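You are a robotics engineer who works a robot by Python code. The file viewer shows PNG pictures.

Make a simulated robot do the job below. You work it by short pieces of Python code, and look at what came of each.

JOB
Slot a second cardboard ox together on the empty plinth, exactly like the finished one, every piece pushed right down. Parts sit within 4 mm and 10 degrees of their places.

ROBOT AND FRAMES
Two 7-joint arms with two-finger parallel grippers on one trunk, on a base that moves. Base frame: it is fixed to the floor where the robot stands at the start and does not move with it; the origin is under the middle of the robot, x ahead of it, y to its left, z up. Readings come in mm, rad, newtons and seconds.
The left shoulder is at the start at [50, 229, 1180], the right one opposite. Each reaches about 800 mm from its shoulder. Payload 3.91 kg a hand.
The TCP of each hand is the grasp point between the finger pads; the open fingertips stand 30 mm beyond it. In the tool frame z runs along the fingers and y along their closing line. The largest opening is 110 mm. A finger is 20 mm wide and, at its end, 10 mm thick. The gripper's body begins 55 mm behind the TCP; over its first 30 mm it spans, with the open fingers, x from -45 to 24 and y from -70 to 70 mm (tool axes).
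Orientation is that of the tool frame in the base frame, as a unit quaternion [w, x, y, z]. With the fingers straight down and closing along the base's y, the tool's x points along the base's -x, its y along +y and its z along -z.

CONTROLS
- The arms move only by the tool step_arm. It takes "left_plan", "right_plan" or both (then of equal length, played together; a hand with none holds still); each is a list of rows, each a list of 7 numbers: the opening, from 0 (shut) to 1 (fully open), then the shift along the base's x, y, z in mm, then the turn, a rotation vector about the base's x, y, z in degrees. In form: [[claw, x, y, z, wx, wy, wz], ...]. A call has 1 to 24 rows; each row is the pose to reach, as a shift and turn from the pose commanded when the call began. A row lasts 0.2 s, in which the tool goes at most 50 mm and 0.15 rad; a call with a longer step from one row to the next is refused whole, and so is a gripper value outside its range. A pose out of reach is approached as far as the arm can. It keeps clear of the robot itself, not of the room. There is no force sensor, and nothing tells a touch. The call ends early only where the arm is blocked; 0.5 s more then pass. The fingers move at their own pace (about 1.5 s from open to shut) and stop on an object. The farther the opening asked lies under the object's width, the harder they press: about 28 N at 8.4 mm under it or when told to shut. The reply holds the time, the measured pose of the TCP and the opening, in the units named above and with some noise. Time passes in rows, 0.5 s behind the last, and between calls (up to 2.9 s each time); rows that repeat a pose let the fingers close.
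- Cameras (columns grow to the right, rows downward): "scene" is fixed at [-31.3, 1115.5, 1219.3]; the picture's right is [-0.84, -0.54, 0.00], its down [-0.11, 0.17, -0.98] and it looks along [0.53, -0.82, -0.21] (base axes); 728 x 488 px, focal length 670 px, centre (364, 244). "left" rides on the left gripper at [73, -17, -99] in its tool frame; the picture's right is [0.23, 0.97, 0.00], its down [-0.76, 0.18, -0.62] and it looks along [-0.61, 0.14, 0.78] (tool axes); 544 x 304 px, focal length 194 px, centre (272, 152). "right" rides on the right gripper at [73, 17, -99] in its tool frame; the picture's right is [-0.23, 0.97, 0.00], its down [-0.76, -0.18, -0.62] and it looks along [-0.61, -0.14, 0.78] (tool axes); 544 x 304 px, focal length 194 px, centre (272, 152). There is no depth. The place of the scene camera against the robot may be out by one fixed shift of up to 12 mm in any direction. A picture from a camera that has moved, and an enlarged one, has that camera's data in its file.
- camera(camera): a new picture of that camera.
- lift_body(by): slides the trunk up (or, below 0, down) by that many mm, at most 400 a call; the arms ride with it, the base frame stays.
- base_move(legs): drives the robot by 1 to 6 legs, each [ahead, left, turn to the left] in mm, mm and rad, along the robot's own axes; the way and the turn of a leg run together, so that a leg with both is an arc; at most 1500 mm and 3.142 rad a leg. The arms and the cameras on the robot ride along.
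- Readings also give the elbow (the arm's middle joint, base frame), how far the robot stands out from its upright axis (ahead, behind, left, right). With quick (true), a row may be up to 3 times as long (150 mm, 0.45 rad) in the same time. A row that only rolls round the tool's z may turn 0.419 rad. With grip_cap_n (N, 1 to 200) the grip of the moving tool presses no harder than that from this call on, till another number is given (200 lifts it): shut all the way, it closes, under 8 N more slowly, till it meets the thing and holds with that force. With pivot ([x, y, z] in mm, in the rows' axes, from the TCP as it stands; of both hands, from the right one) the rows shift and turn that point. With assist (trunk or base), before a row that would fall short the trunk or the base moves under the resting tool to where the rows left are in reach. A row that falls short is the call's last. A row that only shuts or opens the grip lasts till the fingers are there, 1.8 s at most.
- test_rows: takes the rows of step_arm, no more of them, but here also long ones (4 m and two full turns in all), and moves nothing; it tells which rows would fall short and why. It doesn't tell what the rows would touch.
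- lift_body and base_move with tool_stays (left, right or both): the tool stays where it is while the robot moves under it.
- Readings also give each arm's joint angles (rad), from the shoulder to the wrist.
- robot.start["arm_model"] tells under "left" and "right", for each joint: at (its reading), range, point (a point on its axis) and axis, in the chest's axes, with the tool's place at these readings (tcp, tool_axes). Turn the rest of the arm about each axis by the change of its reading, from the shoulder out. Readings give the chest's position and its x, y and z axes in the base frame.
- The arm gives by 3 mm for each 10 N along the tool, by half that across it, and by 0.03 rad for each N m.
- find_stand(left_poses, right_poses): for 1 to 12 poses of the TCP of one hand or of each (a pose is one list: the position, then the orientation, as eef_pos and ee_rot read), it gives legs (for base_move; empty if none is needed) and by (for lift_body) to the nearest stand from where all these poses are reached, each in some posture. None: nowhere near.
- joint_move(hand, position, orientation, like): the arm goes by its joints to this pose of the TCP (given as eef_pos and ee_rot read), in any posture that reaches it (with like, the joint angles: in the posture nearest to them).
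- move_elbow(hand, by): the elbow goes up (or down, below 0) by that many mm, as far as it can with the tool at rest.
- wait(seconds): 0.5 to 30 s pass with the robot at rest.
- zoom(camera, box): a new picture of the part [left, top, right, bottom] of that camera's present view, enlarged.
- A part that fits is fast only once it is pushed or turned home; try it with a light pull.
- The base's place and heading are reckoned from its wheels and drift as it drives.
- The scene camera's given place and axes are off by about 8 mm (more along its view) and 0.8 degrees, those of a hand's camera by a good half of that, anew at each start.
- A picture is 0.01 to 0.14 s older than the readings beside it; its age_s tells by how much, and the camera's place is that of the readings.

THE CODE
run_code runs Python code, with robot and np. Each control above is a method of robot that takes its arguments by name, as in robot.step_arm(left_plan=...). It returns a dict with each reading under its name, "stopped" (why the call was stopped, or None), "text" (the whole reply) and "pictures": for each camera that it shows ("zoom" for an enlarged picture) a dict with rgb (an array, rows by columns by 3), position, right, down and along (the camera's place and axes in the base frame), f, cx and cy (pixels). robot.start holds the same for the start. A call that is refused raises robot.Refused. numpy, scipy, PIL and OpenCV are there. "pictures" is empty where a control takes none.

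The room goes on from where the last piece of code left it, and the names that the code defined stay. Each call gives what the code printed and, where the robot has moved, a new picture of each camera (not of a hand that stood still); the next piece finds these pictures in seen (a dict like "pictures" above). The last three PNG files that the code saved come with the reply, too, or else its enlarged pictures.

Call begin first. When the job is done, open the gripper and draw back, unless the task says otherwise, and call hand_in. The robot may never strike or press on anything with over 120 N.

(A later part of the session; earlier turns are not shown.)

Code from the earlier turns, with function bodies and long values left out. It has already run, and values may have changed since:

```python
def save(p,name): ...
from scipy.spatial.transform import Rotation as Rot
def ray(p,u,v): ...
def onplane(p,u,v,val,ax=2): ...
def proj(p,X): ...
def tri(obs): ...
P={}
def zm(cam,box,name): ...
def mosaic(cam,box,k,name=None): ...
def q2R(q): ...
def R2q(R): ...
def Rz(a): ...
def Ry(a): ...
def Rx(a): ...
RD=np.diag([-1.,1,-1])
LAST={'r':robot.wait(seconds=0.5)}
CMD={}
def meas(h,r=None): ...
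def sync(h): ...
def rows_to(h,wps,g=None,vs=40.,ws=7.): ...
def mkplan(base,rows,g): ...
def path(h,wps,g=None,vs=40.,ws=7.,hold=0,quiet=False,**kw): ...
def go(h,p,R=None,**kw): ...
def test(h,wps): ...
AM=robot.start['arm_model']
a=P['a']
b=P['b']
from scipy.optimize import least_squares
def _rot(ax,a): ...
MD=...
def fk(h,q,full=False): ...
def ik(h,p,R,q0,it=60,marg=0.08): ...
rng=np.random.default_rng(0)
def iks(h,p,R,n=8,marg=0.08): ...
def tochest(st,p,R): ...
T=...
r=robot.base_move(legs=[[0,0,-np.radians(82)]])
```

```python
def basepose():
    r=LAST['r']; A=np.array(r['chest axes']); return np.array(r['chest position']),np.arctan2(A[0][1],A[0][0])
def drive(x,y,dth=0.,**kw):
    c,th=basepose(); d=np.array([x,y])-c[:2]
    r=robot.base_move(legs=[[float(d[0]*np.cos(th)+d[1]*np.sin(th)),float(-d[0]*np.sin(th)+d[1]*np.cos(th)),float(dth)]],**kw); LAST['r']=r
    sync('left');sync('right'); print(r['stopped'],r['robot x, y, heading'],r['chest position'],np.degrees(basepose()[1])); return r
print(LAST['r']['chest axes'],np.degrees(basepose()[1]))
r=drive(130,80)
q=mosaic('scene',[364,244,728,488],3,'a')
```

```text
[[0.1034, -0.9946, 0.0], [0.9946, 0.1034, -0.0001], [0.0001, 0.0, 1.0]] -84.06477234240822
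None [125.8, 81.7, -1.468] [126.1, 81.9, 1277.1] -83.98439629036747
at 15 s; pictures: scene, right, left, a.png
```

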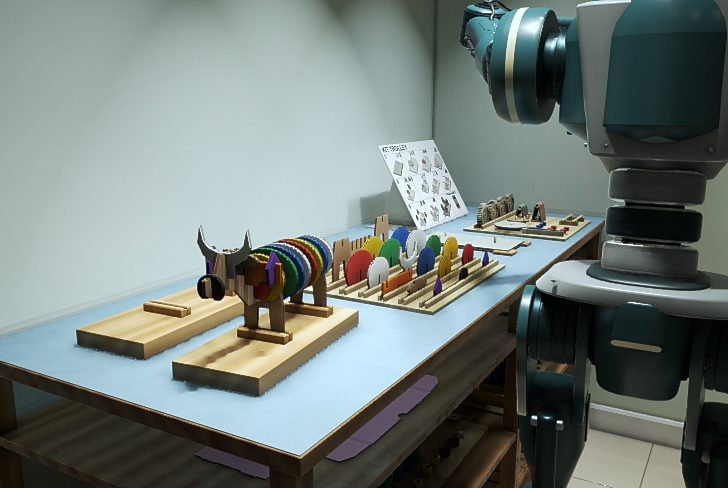

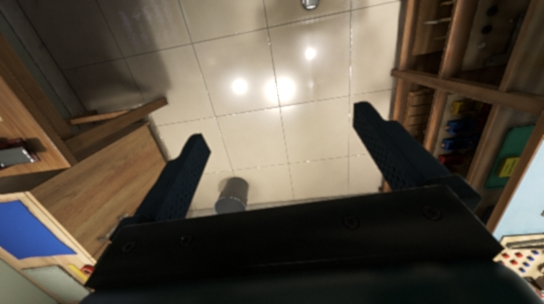

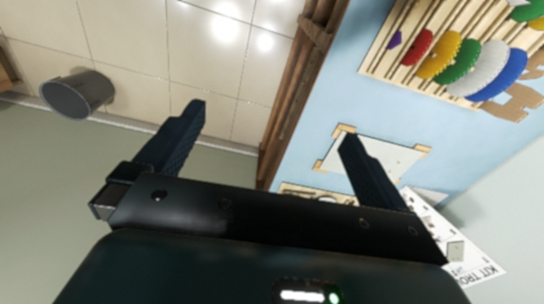

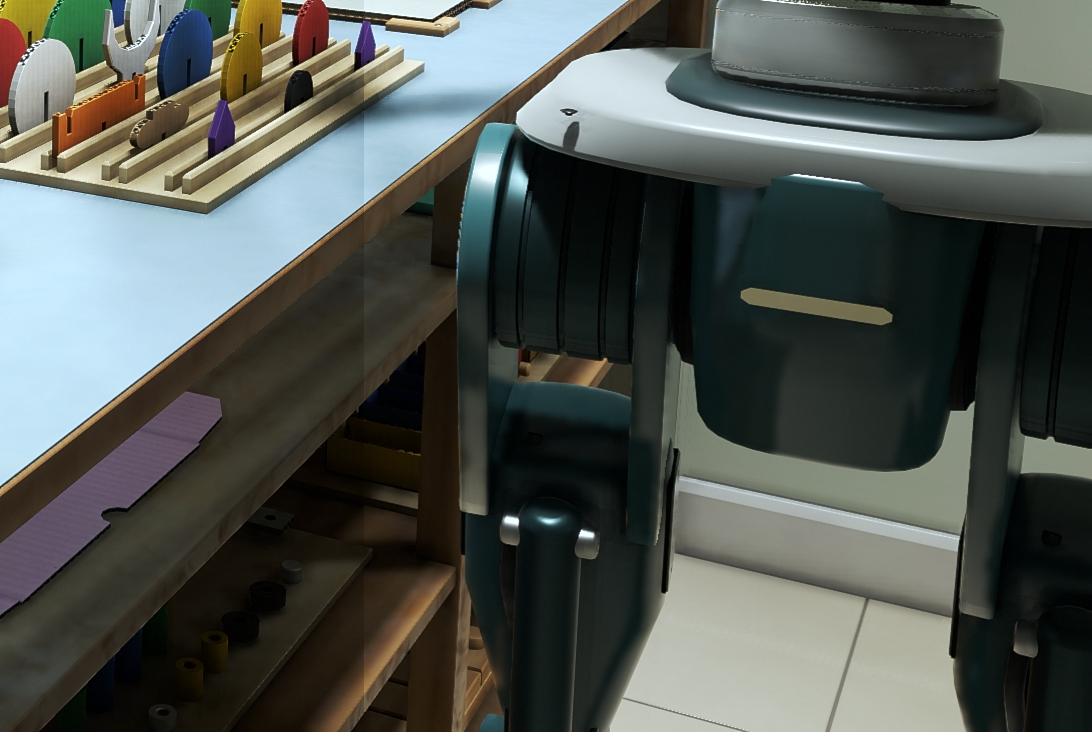

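```python
L=seen['left'];S=seen['scene']
print(onplane(L,351,1,820),onplane(L,270,190,820),onplane(L,305,108,820))
for y in (40,80,140): print(onplane(S,516,345,y,1))
print(onplane(S,524,486,-60,1), onplane(S,536,285,80,1))
print(onplane(L,359,72,828))
```

```text
[ 463.2 -314.7  820. ] [ 493.2 -869.7  820. ] [ 475.  -539.2  820. ]
[350.2  40.  804.7]
[336.   80.  820.1]
[314.8 140.  843.3]
[355.2 -60.  478.5] [307.5  80.  928.9]
[ 548.8 -417.2  828. ]
at 15 s; pictures: none, as the robot has not moved
```

```python
r=drive(182,70)
def stand():
    c,th=basepose(); return (c[0],c[1],np.degrees(th),c[2])
def elbow_up(h,p,R,st=None,n=25,marg=0.1):
    st=st or stand(); pc,Rc=tochest(st,p,R); out=[]
    for q in iks(h,pc,Rc,n,marg):
        e=fk(h,q,True)[2][3]; out.append((e[2],q))
    out.sort(key=lambda x:-x[0]); return out
np.set_printoptions(precision=2,suppress=True)
for n,(p,yaw) in T.items():
    for yy in (yaw,yaw+180):
        o=[x for x in elbow_up('left',p,Rz(yy+3.3)@RD) if x[1][1]>1.6]
        print(n,yy,[(round(e),q) for e,q in o[:2]])
```

```text
stopped in leg 1: the robot was blocked (the scanner: something stands in the base's way); the commanded pose is now the measured one [149.2, 76.1, -1.464] [144.5, 79.1, 1277.5] -83.9730005502767
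legfar 90 []
legfar 270 []
spine 90 [(51, array([-1.05,  2.05, -0.39,  1.21, -0.14,  0.59, -1.07])), (51, array([-1.05,  2.04, -0.39,  1.21, -0.14,  0.59, -1.06]))]
spine 270 [(51, array([-1.05,  2.04, -0.39,  1.21, -0.14,  0.59,  2.08])), (51, array([-1.05,  2.04, -0.39,  1.21, -0.14,  0.59,  2.08]))]
r6 90 [(108, array([-0.45,  2.04, -0.9 ,  1.6 ,  2.74, -0.42,  2.18])), (107, array([-0.42,  2.03, -0.9 ,  1.6 ,  2.69, -0.43,  2.22]))]
r6 270 [(105, array([-0.88,  2.24, -0.84,  1.6 , -2.57, -0.45, -1.7 ])), (100, array([-0.23,  1.97, -0.98,  1.6 , -0.71,  0.49,  2.41]))]
r1a 90 [(69, array([-1.05,  2.18, -0.35,  2.23,  0.24, -0.38, -1.28])), (55, array([-0.87,  1.95, -0.37,  2.23, -2.51,  0.49,  1.32]))]
r1a 270 [(67, array([-1.02,  2.13, -0.34,  2.23,  0.34, -0.39,  1.74])), (65, array([-0.99,  2.09, -0.34,  2.23, -2.72,  0.41, -1.51]))]
r1c 90 []
r1c 270 []
r3 90 [(113, array([-0.81,  2.23, -0.69,  2.07, -0.58, -0.07, -0.54])), (113, array([-0.7 ,  2.16, -0.71,  2.07, -2.4 ,  0.08,  1.21]))]
r3 270 [(113, array([-0.78,  2.21, -0.7 ,  2.07, -0.16, -0.06,  2.16])), (113, array([-0.81,  2.23, -0.69,  2.07,  2.61,  0.07, -0.59]))]
head 0 []
head 180 []
tail 0 [(59, array([-0.65,  1.88, -1.45,  1.06, -2.45, -0.93, -0.46])), (40, array([ 1.18,  2.04, -2.01,  1.06, -0.95,  1.02, -2.83]))]
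tail 180 [(78, array([ 0.37,  1.91, -1.86,  1.06, -0.14,  0.84, -0.05])), (73, array([-0.28,  1.88, -1.61,  1.06,  0.41,  0.87, -0.33]))]
midp 0 [(108, array([ 0.58,  2.08, -2.33,  0.88,  0.12,  1.11,  2.7 ])), (102, array([ 0.85,  2.19, -2.15,  0.88,  2.76, -1.14, -0.23]))]
midp 180 [(104, array([ 0.47,  2.03, -2.39,  0.88,  0.31,  1.13, -0.52])), (100, array([ 0.87,  2.2 , -2.14,  0.88, -0.41,  1.14, -0.22]))]
at 18 s; pictures: scene, right, left
```

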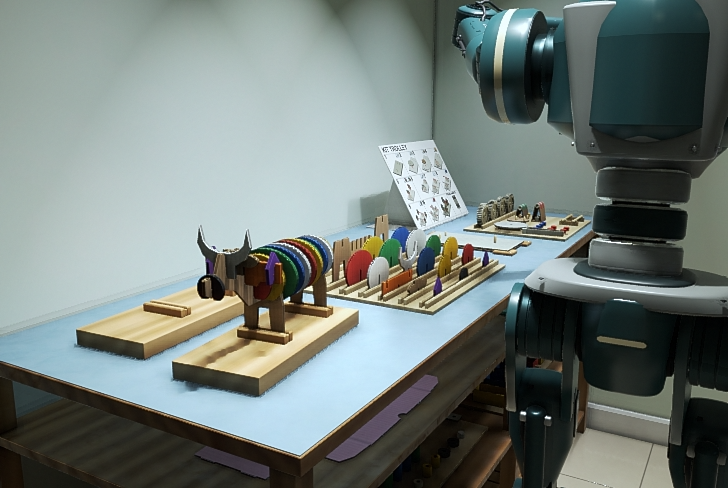

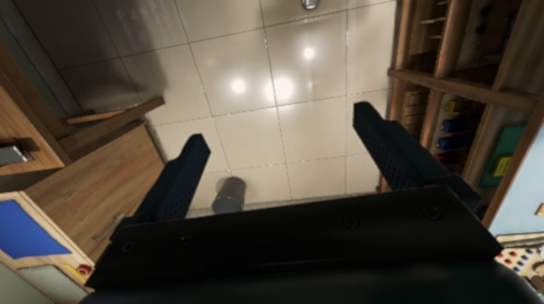

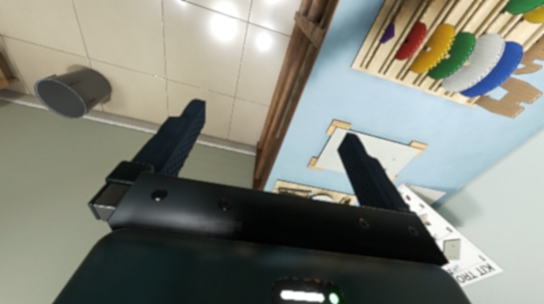

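```python
def pose(yaw,tilt=0.,roll=0.):
    # yaw 0: camera on the -x side; tilt>0: fingers point away from the camera side
    return Rz(yaw)@Ry(-tilt)@Rx(roll)@RD
print(meas('left'))
w=[([600,-230,1130],pose(-40,0)),([640,-200,1100],pose(3,10))]
print(test('left',w))
r=path('left',w); print(r['text'])
q=mosaic('left',[0,0,544,203],3,'v1')
```

```text
(array([ 365.5, -432.5, 1181.6]), array([[-0.11,  0.99,  0.  ],
       [ 0.99,  0.11,  0.  ],
       [ 0.  ,  0.  , -1.  ]]))
every row is in reach
left at [ 640.  -198.9 1100.5] err [0.  1.1 0.5] rot err [ 0.09 -0.1  -0.  ] w 109.9
time: 20.9
left_eef_pos: [640.0, -198.9, 1100.5]
left_ee_rot: [0.088, -0.026, 0.996, 0.003]
left_gripper_width: 109.9
left_joint angles: [1.957, 1.653, -1.901, 2.089, -1.735, 1.702, -1.197]
left_elbow: [686.6, 90.3, 1271.0]
right_eef_pos: [-153.1, -254.4, 1180.5]
right_ee_rot: [-0.066, 0.666, 0.741, 0.058]
right_gripper_width: 109.8
right_joint angles: [-0.145, 2.065, 0.248, 2.196, -1.014, 1.496, -2.485]
right_elbow: [-339.8, -65.0, 1424.6]
left joints allow a turn about the tool's z of: [1.745, -4.189]
trunk travel left (down, up): [-498.0, 5.0]
robot x, y, heading: [149.2, 76.1, -1.464]
stands out: [397.0, 295.0, 599.0, 574.0]
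chest position: [146.2, 78.3, 1278.3]
chest axes: [[0.105, -0.9945, 0.0001], [0.9945, 0.105, -0.0001], [0.0001, 0.0001, 1.0]]
at 21 s; pictures: scene, left, v1.png
```

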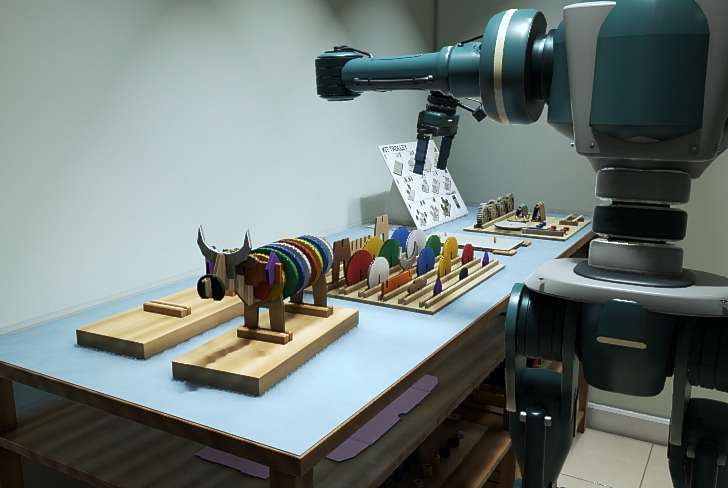

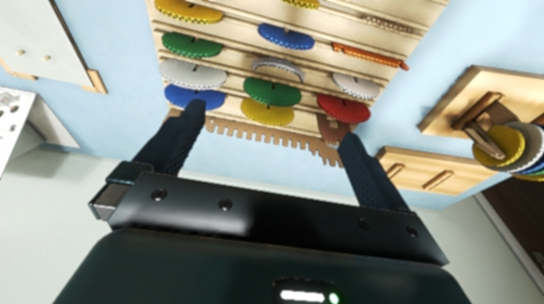

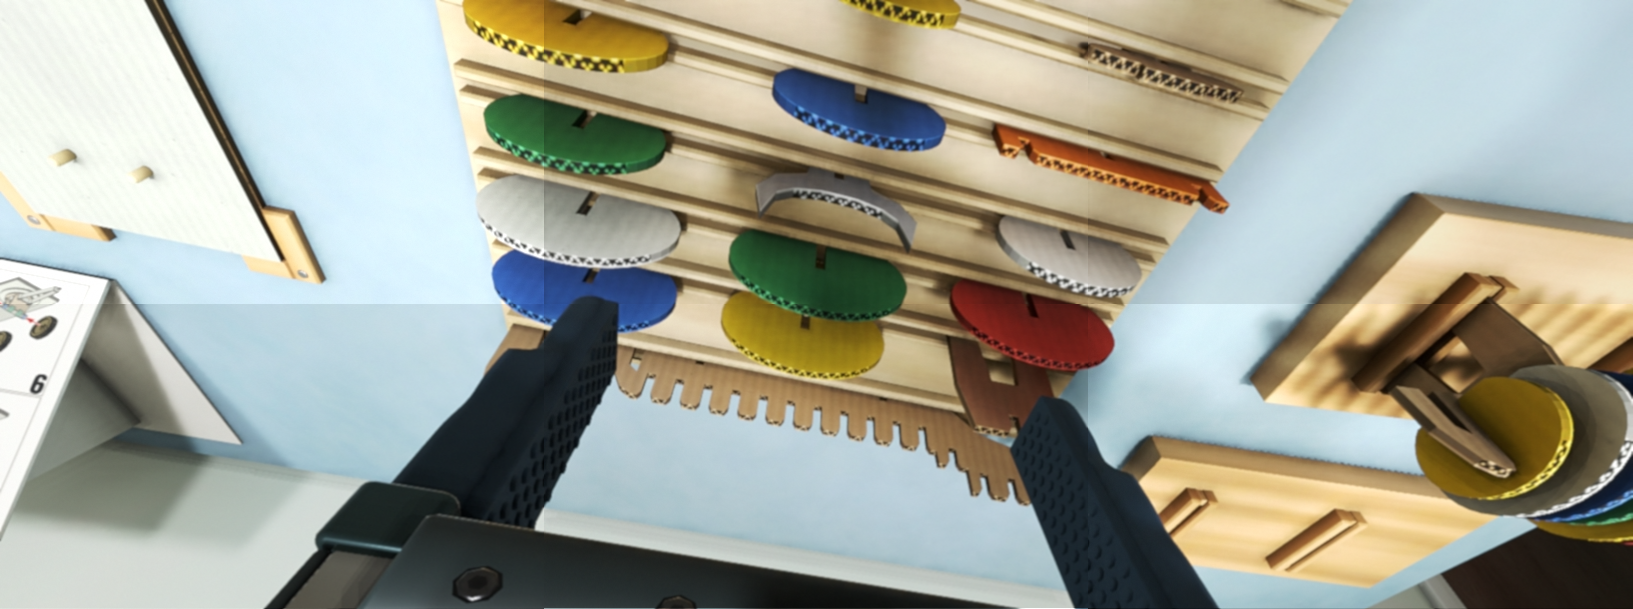

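```python
def flip(p):
    H,W=p['rgb'].shape[:2]; q=dict(p); q['rgb']=p['rgb'][::-1,::-1].copy(); q['right']=-np.array(p['right']); q['down']=-np.array(p['down']); q['cx']=W-p['cx']; q['cy']=H-p['cy']; q['flip']=not p.get('flip',False); return q
def shot(name,box=(0,0,544,203),k=3,fl=True):
    LAST['r']=robot.wait(seconds=0.5)
    q=mosaic('left',list(box),k); q['tcp']=meas('left'); q['q']=np.array(LAST['r']['left_joint angles']); q['w']=LAST['r']['left_gripper_width']; q['stand']=stand()
    if fl: q=flip(q)
    P[name]=q; save(q,name+'.png'); return q
def info():
    r=LAST['r']; print('q',r['left_joint angles'],'elbow',r['left_elbow'],[l for l in r['text'].split('\n') if 'allow' in l or 'reach' in l])
def safe(wps,**kw):
    t=test('left',wps)
    if 'every row' not in t: print(t); raise RuntimeError('unreachable')
    r=path('left',wps,**kw)
    if 'out of reach' in r['text']: print(r['text']); sync('left'); raise RuntimeError('short')
    return r
P['v1']=flip(P['v1'])
safe([([580,-200,1090],pose(3,0))]); info(); shot('v2')
safe([([700,0,1110],pose(-80,5))]); info(); shot('v3')
safe([([720,-130,1110],pose(3,5)),([740,-130,1060],pose(3,35))]); info(); shot('v4')
```

```text
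left at [ 580.2 -198.8 1089.6] err [ 0.2  1.2 -0.4] rot err [ 0.24 -0.34  0.09] w 109.9
q [1.916, 1.627, -1.895, 2.161, -1.58, 1.604, -1.084] elbow [686.3, 82.0, 1270.3] ["left joints allow a turn about the tool's z of: [1.92, -4.014]"]
left hand would fall short: row 1 (row 1: joint 7 at its end (1 is at the shoulder); short by 30.0 mm and 0.175 rad; another posture of the arm reaches the last pose; with assist the robot looks for a place from which the rows are in reach)
Traceback (most recent call last):
  File "code14", line 19, in <module>
    safe([([700,0,1110],pose(-80,5))]); info(); shot('v3')
    ~~~~^^^^^^^^^^^^^^^^^^^^^^^^^^^^^^
  File "code14", line 13, in safe
    if 'every row' not in t: print(t); raise RuntimeError('unreachable')
                                       ^^^^^^^^^^^^^^^^^^^^^^^^^^^^^^^^^
RuntimeError: unreachable
at 22 s; pictures: scene, left, v2.png
```

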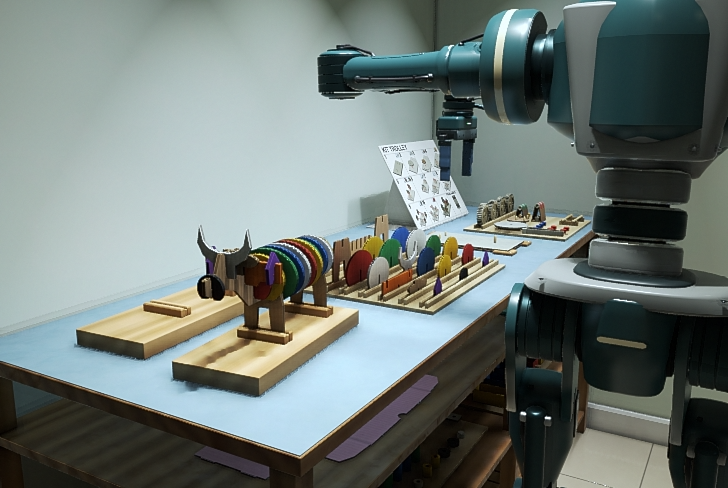

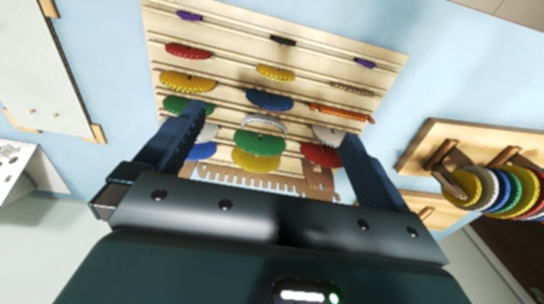

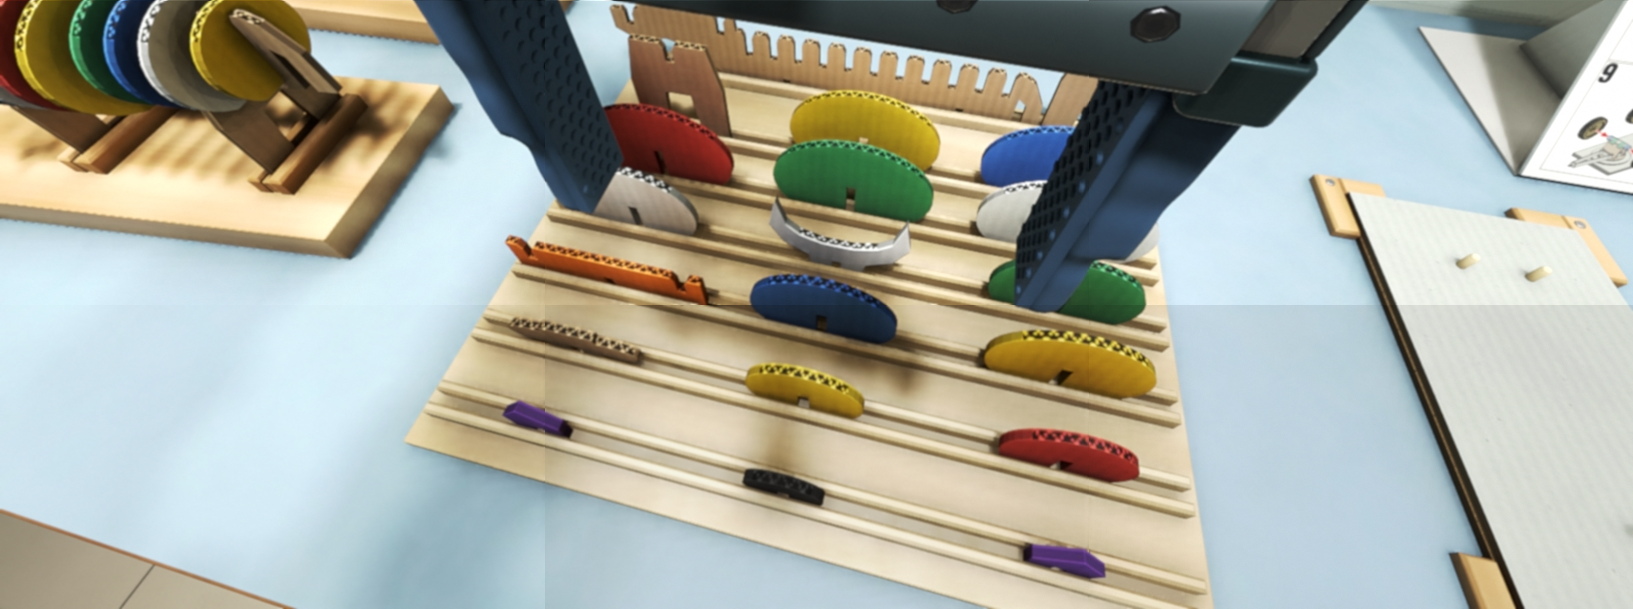

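```python
safe([([730,-140,1060],pose(3,35))]); info(); shot('v3')
safe([([730,-140,1110],pose(3,5)),([700,-300,1100],pose(93,10))]); info(); shot('v4')
safe([([780,-180,1110],pose(175,0))]); info(); shot('v5')
```

```text
left at [ 732.6 -139.6 1059. ] err [ 2.6  0.4 -1. ] rot err [ 0.3  -0.16 -0.14] w 109.9
q [1.712, 1.845, -1.911, 2.168, -2.304, 1.614, -1.257] elbow [673.8, 147.3, 1260.6] ["left joints allow a turn about the tool's z of: [1.745, -4.887]"]
left at [ 698.9 -299.3 1097. ] err [-1.1  0.7 -3. ] rot err [ 0.06 -0.08 -0.16] w 109.9
q [1.789, 1.241, -1.855, 1.346, -1.48, 1.689, 0.038] elbow [676.3, -34.1, 1301.0] ["left joints allow a turn about the tool's z of: [2.967, -2.967]"]
left at [ 782.4 -181.5 1108.6] err [ 2.4 -1.5 -1.4] rot err [0.   0.11 0.19] w 109.9
q [1.812, 1.696, -1.705, 1.536, -1.6, 1.674, 1.222] elbow [686.7, 103.3, 1266.7] ["left joints allow a turn about the tool's z of: [4.189, -1.745]"]
at 32 s; pictures: scene, left, v3.png, v4.png, v5.png
```

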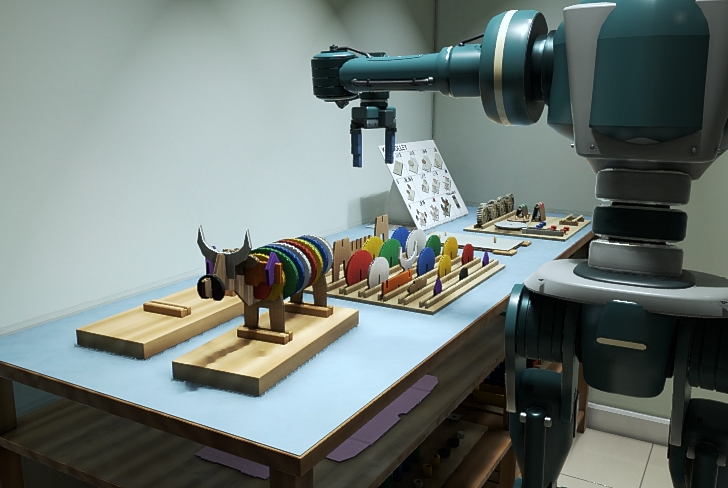

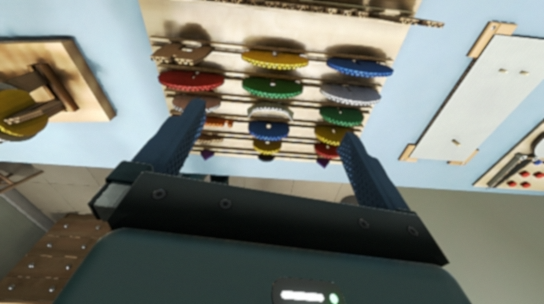

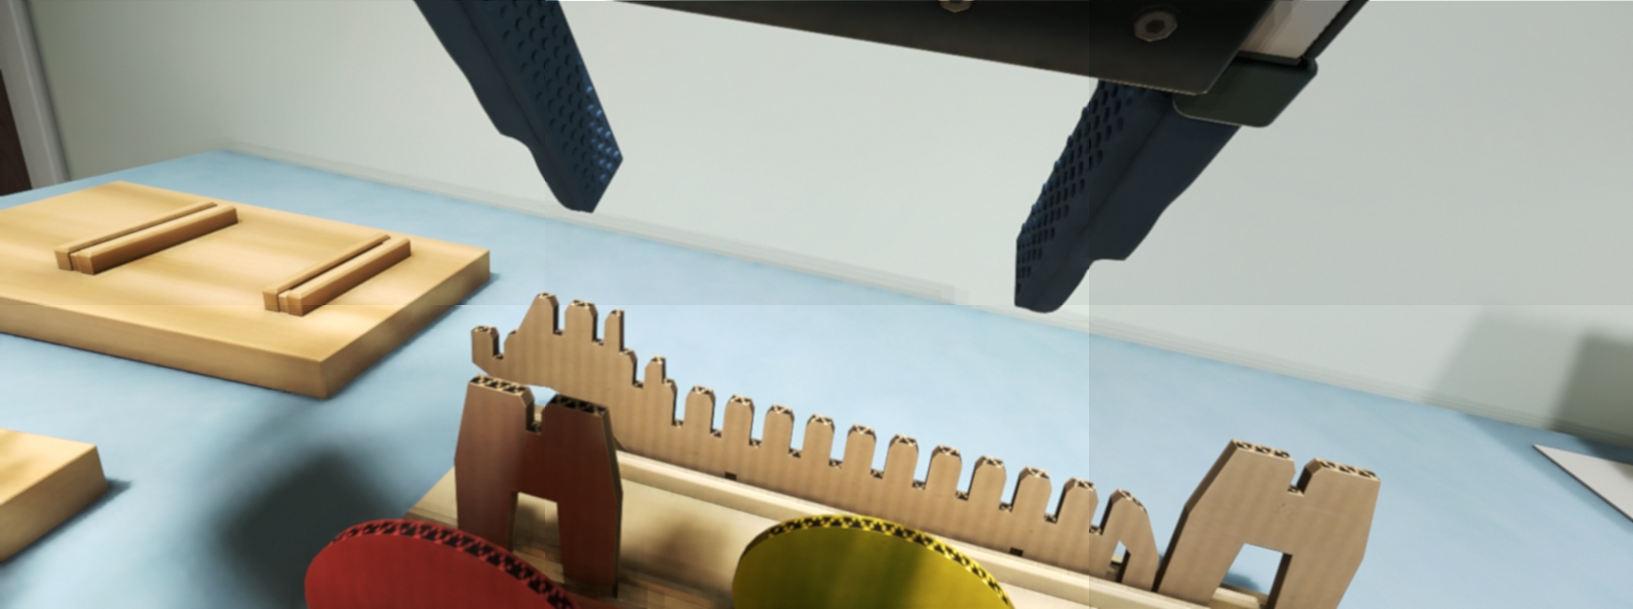

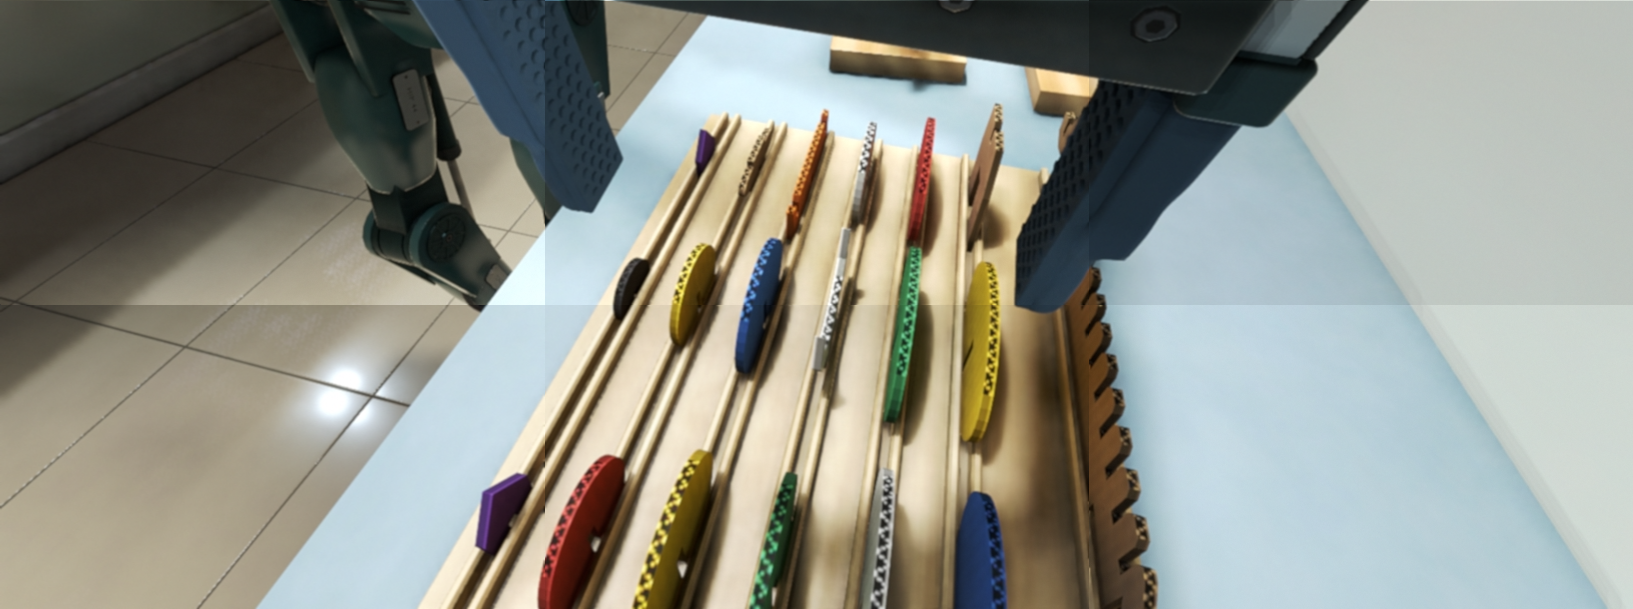

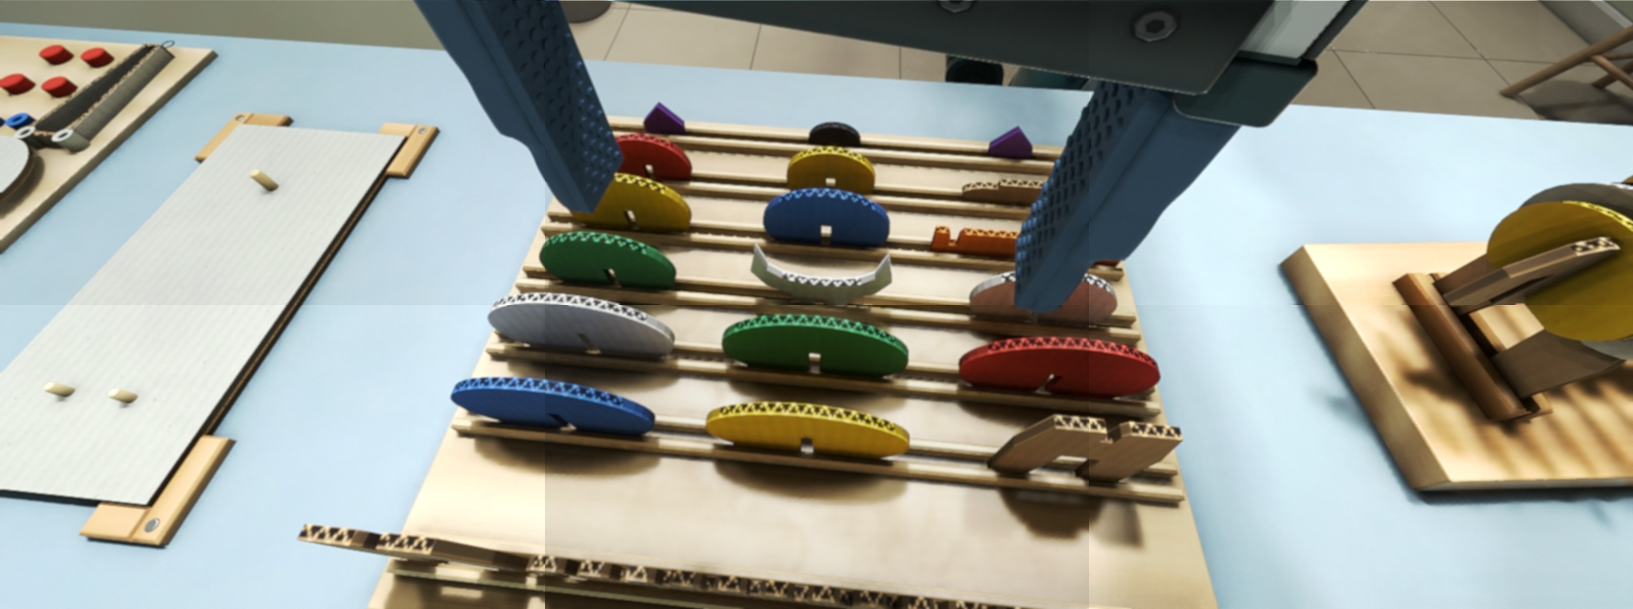

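```python
CM={'v1':([640,-200,1100],pose(3,10)),'v2':([580,-200,1090],pose(3,0)),'v3':([730,-140,1060],pose(3,35)),'v4':([700,-300,1100],pose(93,10)),'v5':([780,-180,1110],pose(175,0))}
for k in CM: P[k]['cmd']=(np.array(CM[k][0],float),CM[k][1])
_shot=shot
def shot(name,*a,**k):
    q=_shot(name,*a,**k); q['cmd']=CMD['left']; return q
safe([([780,50,1140],pose(175,0))]); info()
safe([([760,290,1130],pose(185,0))]); info(); shot('o1')
safe([([770,230,1100],pose(100,10))]); info(); shot('o2')
safe([([820,280,1100],pose(5,15))]); info(); shot('o3')
```

```text
left at [ 779.7   51.9 1139.6] err [-0.3  1.9 -0.4] rot err [-0.1   0.23  0.07] w 109.9
q [1.553, 2.356, -1.407, 1.824, -1.517, 1.714, 0.852] elbow [587.9, 280.1, 1287.8] ["left joints allow a turn about the tool's z of: [3.84, -2.094]"]
left hand would fall short: row 1 (row 1: joint 2, 6 at its end (1 is at the shoulder); short by 130.0 mm and 0.087 rad; another posture of the arm reaches the last pose; with assist the robot looks for a place from which the rows are in reach)
Traceback (most recent call last):
  File "code16", line 8, in <module>
    safe([([760,290,1130],pose(185,0))]); info(); shot('o1')
    ~~~~^^^^^^^^^^^^^^^^^^^^^^^^^^^^^^^^
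  File "code14", line 13, in safe
    if 'every row' not in t: print(t); raise RuntimeError('unreachable')
                                       ^^^^^^^^^^^^^^^^^^^^^^^^^^^^^^^^^
RuntimeError: unreachable
at 34 s; pictures: scene, left
```

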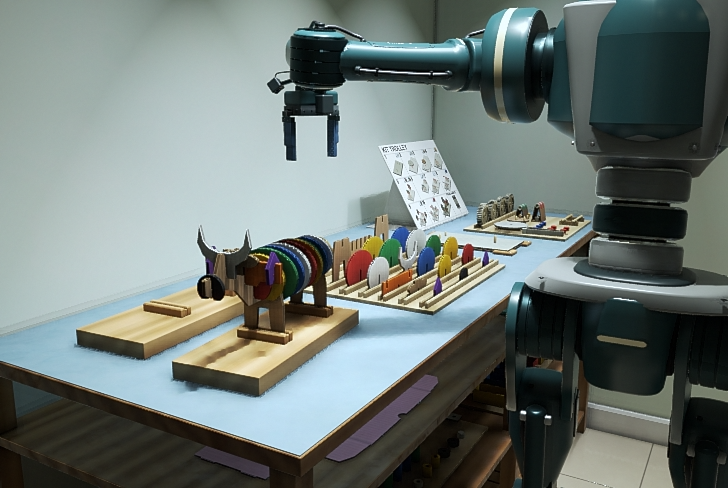

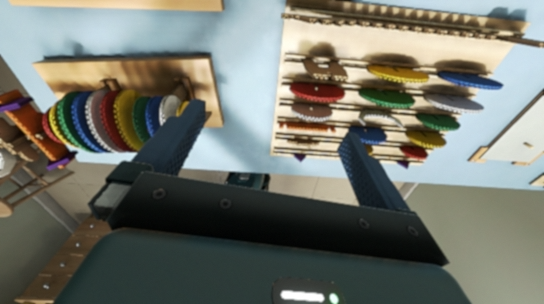

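```python
shot('o0')
r=robot.move_elbow(hand='left',by=170); LAST['r']=r; info(); print(meas('left')[0],CMD['left'][0])
print(test('left',[([760,290,1130],pose(185,0))]))
print(test('left',[([800,290,1100],pose(185,0))]))
```

```text
q [0.735, 2.48, -1.353, 1.822, -0.988, 1.121, 0.656] elbow [568.9, 226.4, 1452.3] []
[ 780.3   51.8 1139.3] [ 780.   50. 1140.]
left hand would fall short: row 1 (row 1: joint 2, 6 at its end (1 is at the shoulder); short by 130.0 mm and 0.087 rad; another posture of the arm reaches the last pose; with assist the robot looks for a place from which the rows are in reach)
every row is in reach
at 36 s; pictures: scene, o0.png
```

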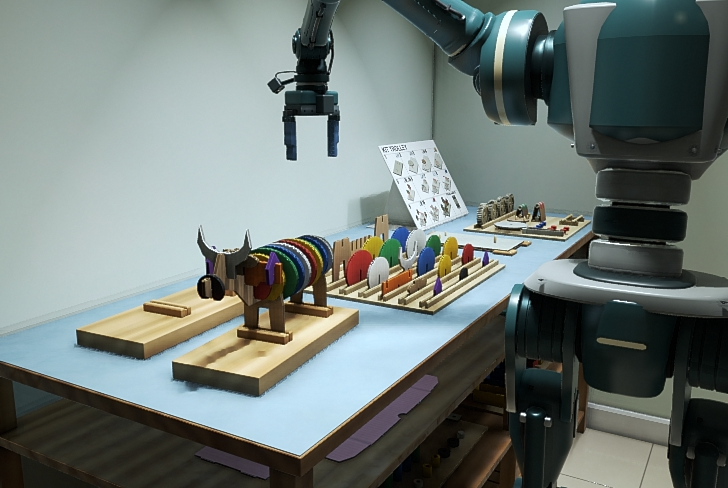

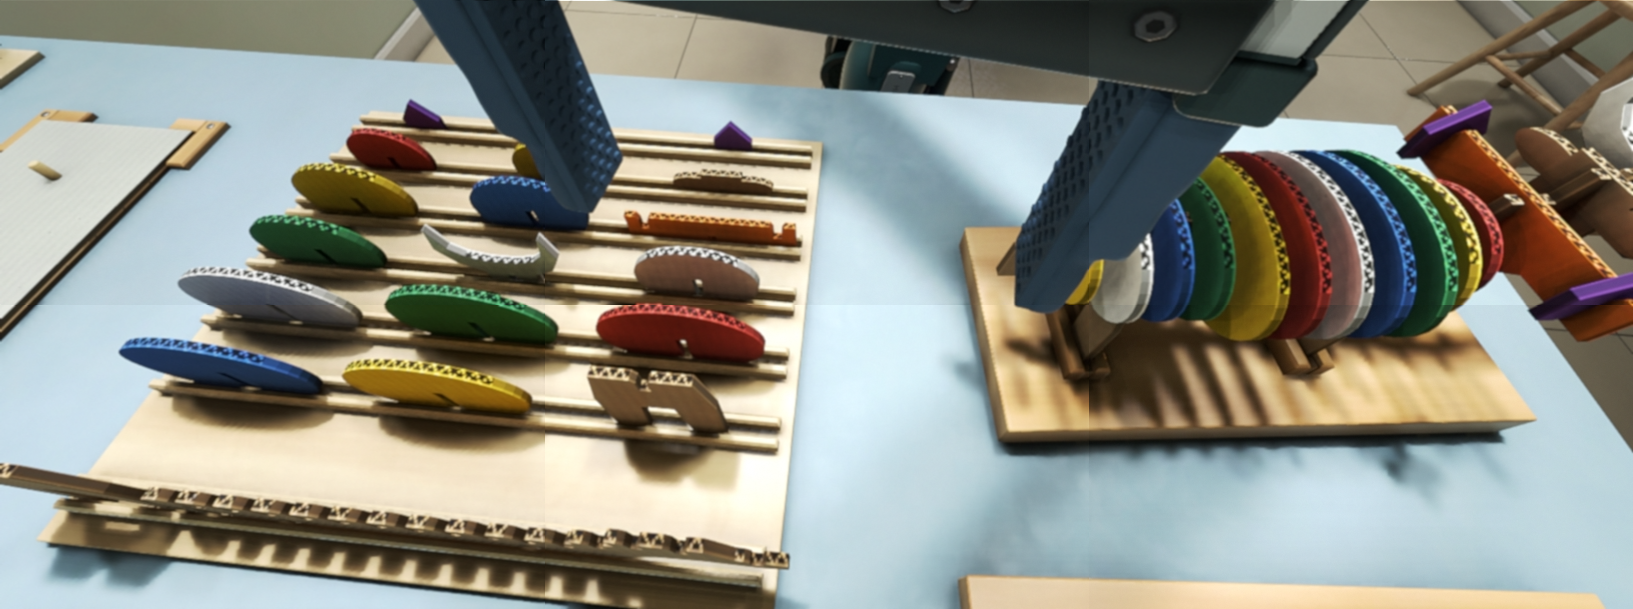

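```python
safe([([800,290,1100],pose(188,0))]); info(); shot('o1')
safe([([790,290,1020],pose(188,30))]); info(); shot('o2')
safe([([790,290,1100],pose(188,0)),([860,290,1060],pose(186,-20))]); info(); shot('o3')
```

```text
left at [ 798.5  289.6 1099. ] err [-1.5 -0.4 -1. ] rot err [-0.01  0.11  0.14] w 109.9
q [0.668, 2.515, -2.035, 1.45, -0.454, 0.918, -0.072] elbow [556.6, 226.5, 1458.1] ["left joints allow a turn about the tool's z of: [2.967, -4.014]"]
left at [ 792.2  290.4 1020. ] err [2.2 0.4 0. ] rot err [-0.29  0.06 -0.21] w 109.9
q [1.084, 2.093, -2.421, 0.834, -0.422, 1.525, -0.159] elbow [637.2, 214.6, 1327.3] ["left joints allow a turn about the tool's z of: [2.967, -3.142]"]
left at [ 861.   289.1 1058.7] err [ 1.  -0.9 -1.3] rot err [ 0.14  0.18 -0.27] w 109.9
q [0.75, 2.436, -2.105, 1.47, -0.457, 0.457, -0.101] elbow [575.5, 235.8, 1432.7] ["left joints allow a turn about the tool's z of: [3.142, -4.189]"]
at 44 s; pictures: scene, left, o1.png, o2.png, o3.png
```

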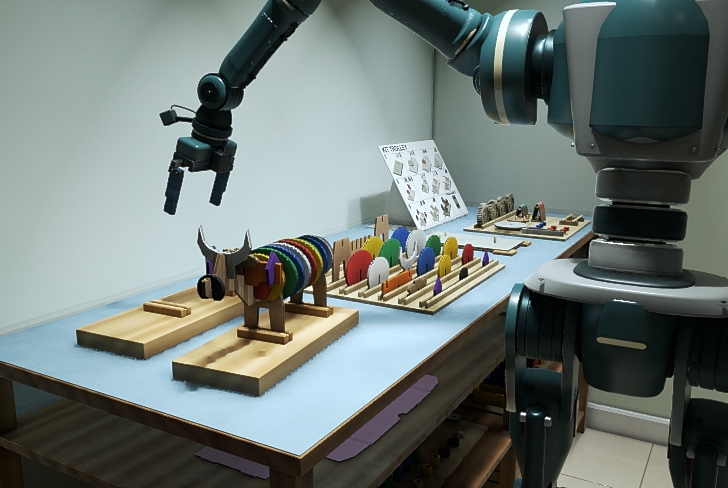

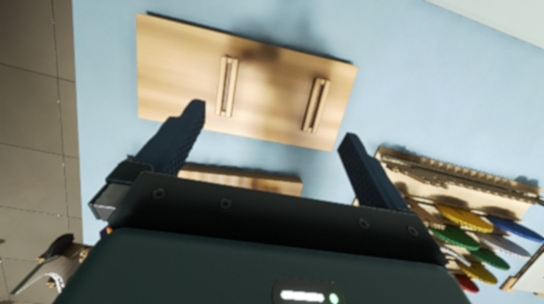

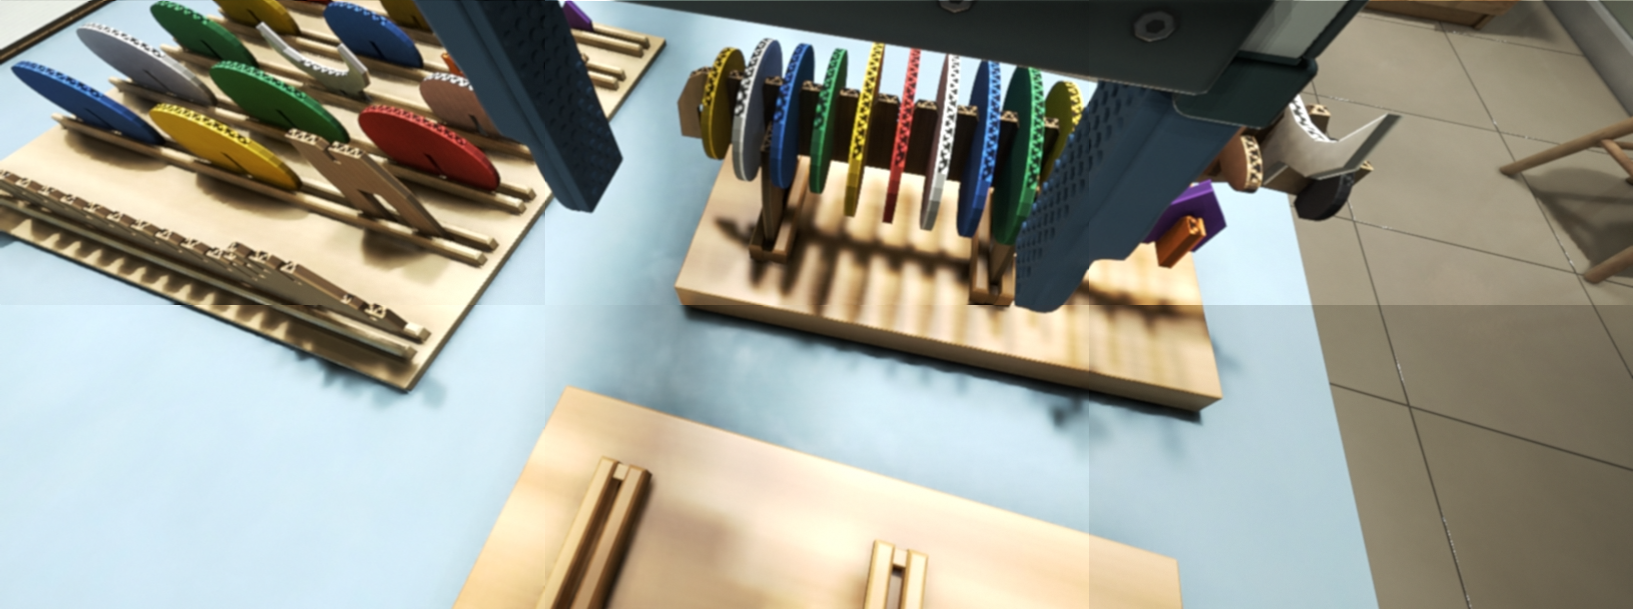

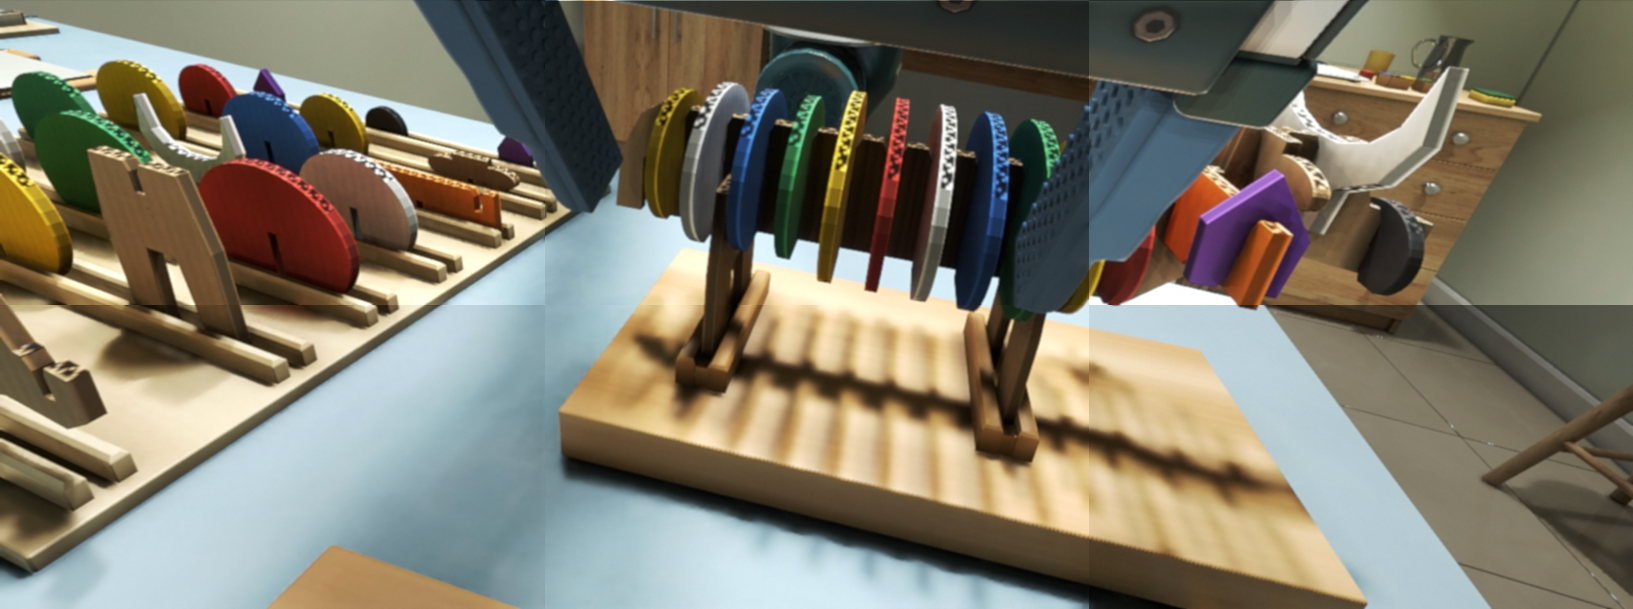

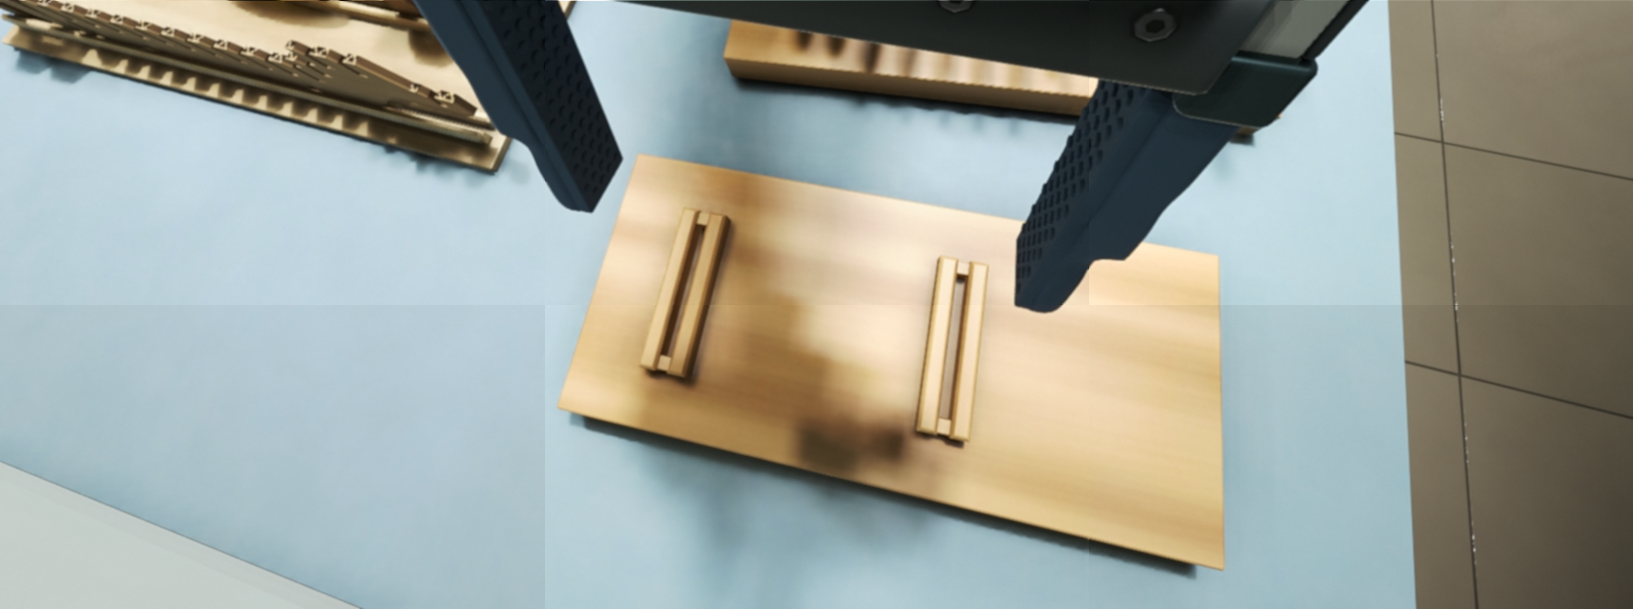

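```python
OBS={'v1':{k:(1633-u,609-v) for k,(u,v) in dict(A=(1421,194),D=(1266,402),EA=(1152,436)).items()},
'v2':dict(A=(331,238),D=(440,85),RA=(405,440)),
'v3':dict(EA=(323,362),ED=(490,250),EC=(122,181),D=(93,446)),
'v4':dict(A=(831,52),RA=(708,114)),
'v5':dict(A=(1305,246),D=(1447,482)),
'o0':dict(A=(967,228),D=(1003,432),C=(1537,421),EA=(966,576),EB=(1598,595),RA=(822,143),RC=(38,540)),
'o1':dict(D=(675,288),C=(1222,398),EA=(567,386),EB=(1176,560),RD=(409,388),RA=(665,38)),
'o2':dict(D=(559,410),C=(1365,603),A=(681,250),EA=(332,546),RD=(28,566)),
'o3':dict(EA=(638,155),EB=(1218,256),EC=(1224,570),ED=(558,408),D=(724,58),RD=(497,168),RC=(2,41))}
# nominal camera-in-tool
CP=np.array([73.,-17,-99]); 
def orth(M):
    U,_,Vt=np.linalg.svd(M); return U@Vt
def camR(p):
    s=-1 if p.get('flip') else 1
    return orth(np.array([s*np.array(p['right']),s*np.array(p['down']),p['along']]).T)
Cs=[P[k]['tcp'][1].T@camR(P[k]) for k in OBS if 'tcp' in P[k]]
CR=orth(np.mean(Cs,0)); np.set_printoptions(precision=4); print(CR.T)
np.set_printoptions(precision=2)
for k in OBS:
    p=P[k]; Rt=camR(p)@CR.T; t=p['position']-Rt@CP; p['pic']=(t,Rt)
    print(k,'pic-cmd',t-p['cmd'][0],Rot.from_matrix(Rt@p['cmd'][1].T).as_rotvec(degrees=True),' read-cmd',(p['tcp'][0]-p['cmd'][0]) if 'tcp' in p else None)
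def cal(p,m,src='pic',d=None):
    t,Rt=p[src]
    if d is not None: t=t+d[:3]; Rt=Rot.from_rotvec(np.radians(d[3:6])).as_matrix()@Rt
    Rc=Rt@Rot.from_rotvec(np.radians(m[3:6])).as_matrix()@CR; s=-1 if p.get('flip') else 1
    q=dict(p); q.update(position=t+Rt@(CP+m[:3]),right=s*Rc[:,0],down=s*Rc[:,1],along=Rc[:,2],f=p['f']*(1+(m[6]/100 if len(m)>6 else 0))); return q
names=sorted({n for o in OBS.values() for n in o})
X0=np.array([tri([(P[k],*o[n]) for k,o in OBS.items() if n in o])[0] for n in names])
P['v1']['tcp']=(np.array([640,-198.9,1100.5]),q2R([0.088,-0.026,0.996,0.003]))
for src in ('pic','cmd','tcp'):
    def res(x):
        X=dict(zip(names,x[6:].reshape(-1,3))); out=[]
        for k,o in OBS.items():
            c=cal(P[k],x[:6],src)
            for n,uv in o.items(): out+=list(proj(c,X[n])-uv)
        return np.array(out)
    s=least_squares(res,np.r_[np.zeros(6),X0.ravel()],loss='soft_l1',f_scale=2)
    print(src,'rms',np.sqrt(np.mean(s.fun**2)),'mount',s.x[:6])
    if src=='pic': print(dict(zip(names,s.x[6:].reshape(-1,3)))); print(s.fun); M0=s.x[:6].copy(); XP=dict(zip(names,s.x[6:].reshape(-1,3)))
```

```text
[[ 0.2267  0.974   0.0003]
 [-0.7613  0.1774 -0.6236]
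 [-0.6074  0.1411  0.7817]]
v1 pic-cmd [ 0.16  0.68 -0.96] [ 0.04 -0.16  0.12]  read-cmd None
v2 pic-cmd [ 0.54 -0.31 -1.49] [ 0.01 -0.16  0.13]  read-cmd [ 0.3  0.9 -0.2]
v3 pic-cmd [ 2.26  0.14 -3.89] [ 0.14 -0.09 -0.17]  read-cmd [ 2.3  0.3 -0.8]
v4 pic-cmd [-1.6  -0.12 -3.99] [ 0.04 -0.09 -0.39]  read-cmd [-1.3  0.5 -2.7]
v5 pic-cmd [ 2.14 -1.01 -3.08] [-0.04  0.17  0.13]  read-cmd [ 2.6 -1.4 -1.6]
o0 pic-cmd [ 0.31  0.29 -2.25] [-0.11  0.18  0.11]  read-cmd [ 0.3  2.3 -0.9]
o1 pic-cmd [-0.81 -0.8  -0.08] [0.03 0.02 0.12]  read-cmd [-2.   0.3  0.1]
o2 pic-cmd [ 1.89 -0.01 -1.57] [-0.23 -0.19 -0.21]  read-cmd [ 1.7  0.5 -0.3]
o3 pic-cmd [ 1.29  0.9  -2.2 ] [ 0.14  0.25 -0.07]  read-cmd [ 0.9 -0.6 -1.3]
pic rms 4.246477046998819 mount [ 8.52 -5.68 -3.57  0.18 -0.76 -0.72]
{'A': array([601.61, 146.57, 845.96]), 'C': array([687.59, 509.09, 844.91]), 'D': array([746.96, 173.16, 845.75]), 'EA': array([826.67, 145.7 , 843.83]), 'EB': array([782.23, 485.05, 845.  ]), 'EC': array([932.17, 505.25, 844.33]), 'ED': array([976.15, 167.38, 845.05]), 'RA': array([513.21,  18.71, 829.13]), 'RC': array([ 892.96, -388.82,  830.19]), 'RD': array([862.91,  40.69, 818.54])}
[-17.47 -22.73   4.45   0.96  -4.01 -19.35  -1.17   0.78   3.11   2.56
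   0.39   0.16   0.44   1.53   0.03  -0.02  -2.93  -0.18   1.35  -0.83
   0.01   1.1    1.88   0.99  -3.94   2.24   0.92  -0.42  -1.13   1.36
   6.74  -2.25   1.07  -1.    -0.2   -0.52  -0.12   0.53   0.59  -2.85
  -0.     0.     1.65  -1.41   0.79   0.44   1.42  -0.3    2.14   0.17
  -0.12   1.06   0.28  -0.18   0.32   0.58  -1.5    0.55  -0.56  -0.11
  -1.2    0.81   1.03  -0.2   -0.14  -1.79  -1.88  -1.11  -1.16   1.11
   0.02  -0.01  -0.17  -1.61  -3.68   1.56   0.    -0.01]
cmd rms 4.7634581713731805 mount [ 6.77 -2.67 -5.81  0.32 -0.8  -0.52]
tcp rms 4.328875458024664 mount [ 7.58 -5.51 -3.22  0.23 -0.63 -0.77]
at 44 s; pictures: none, as the robot has not moved
```

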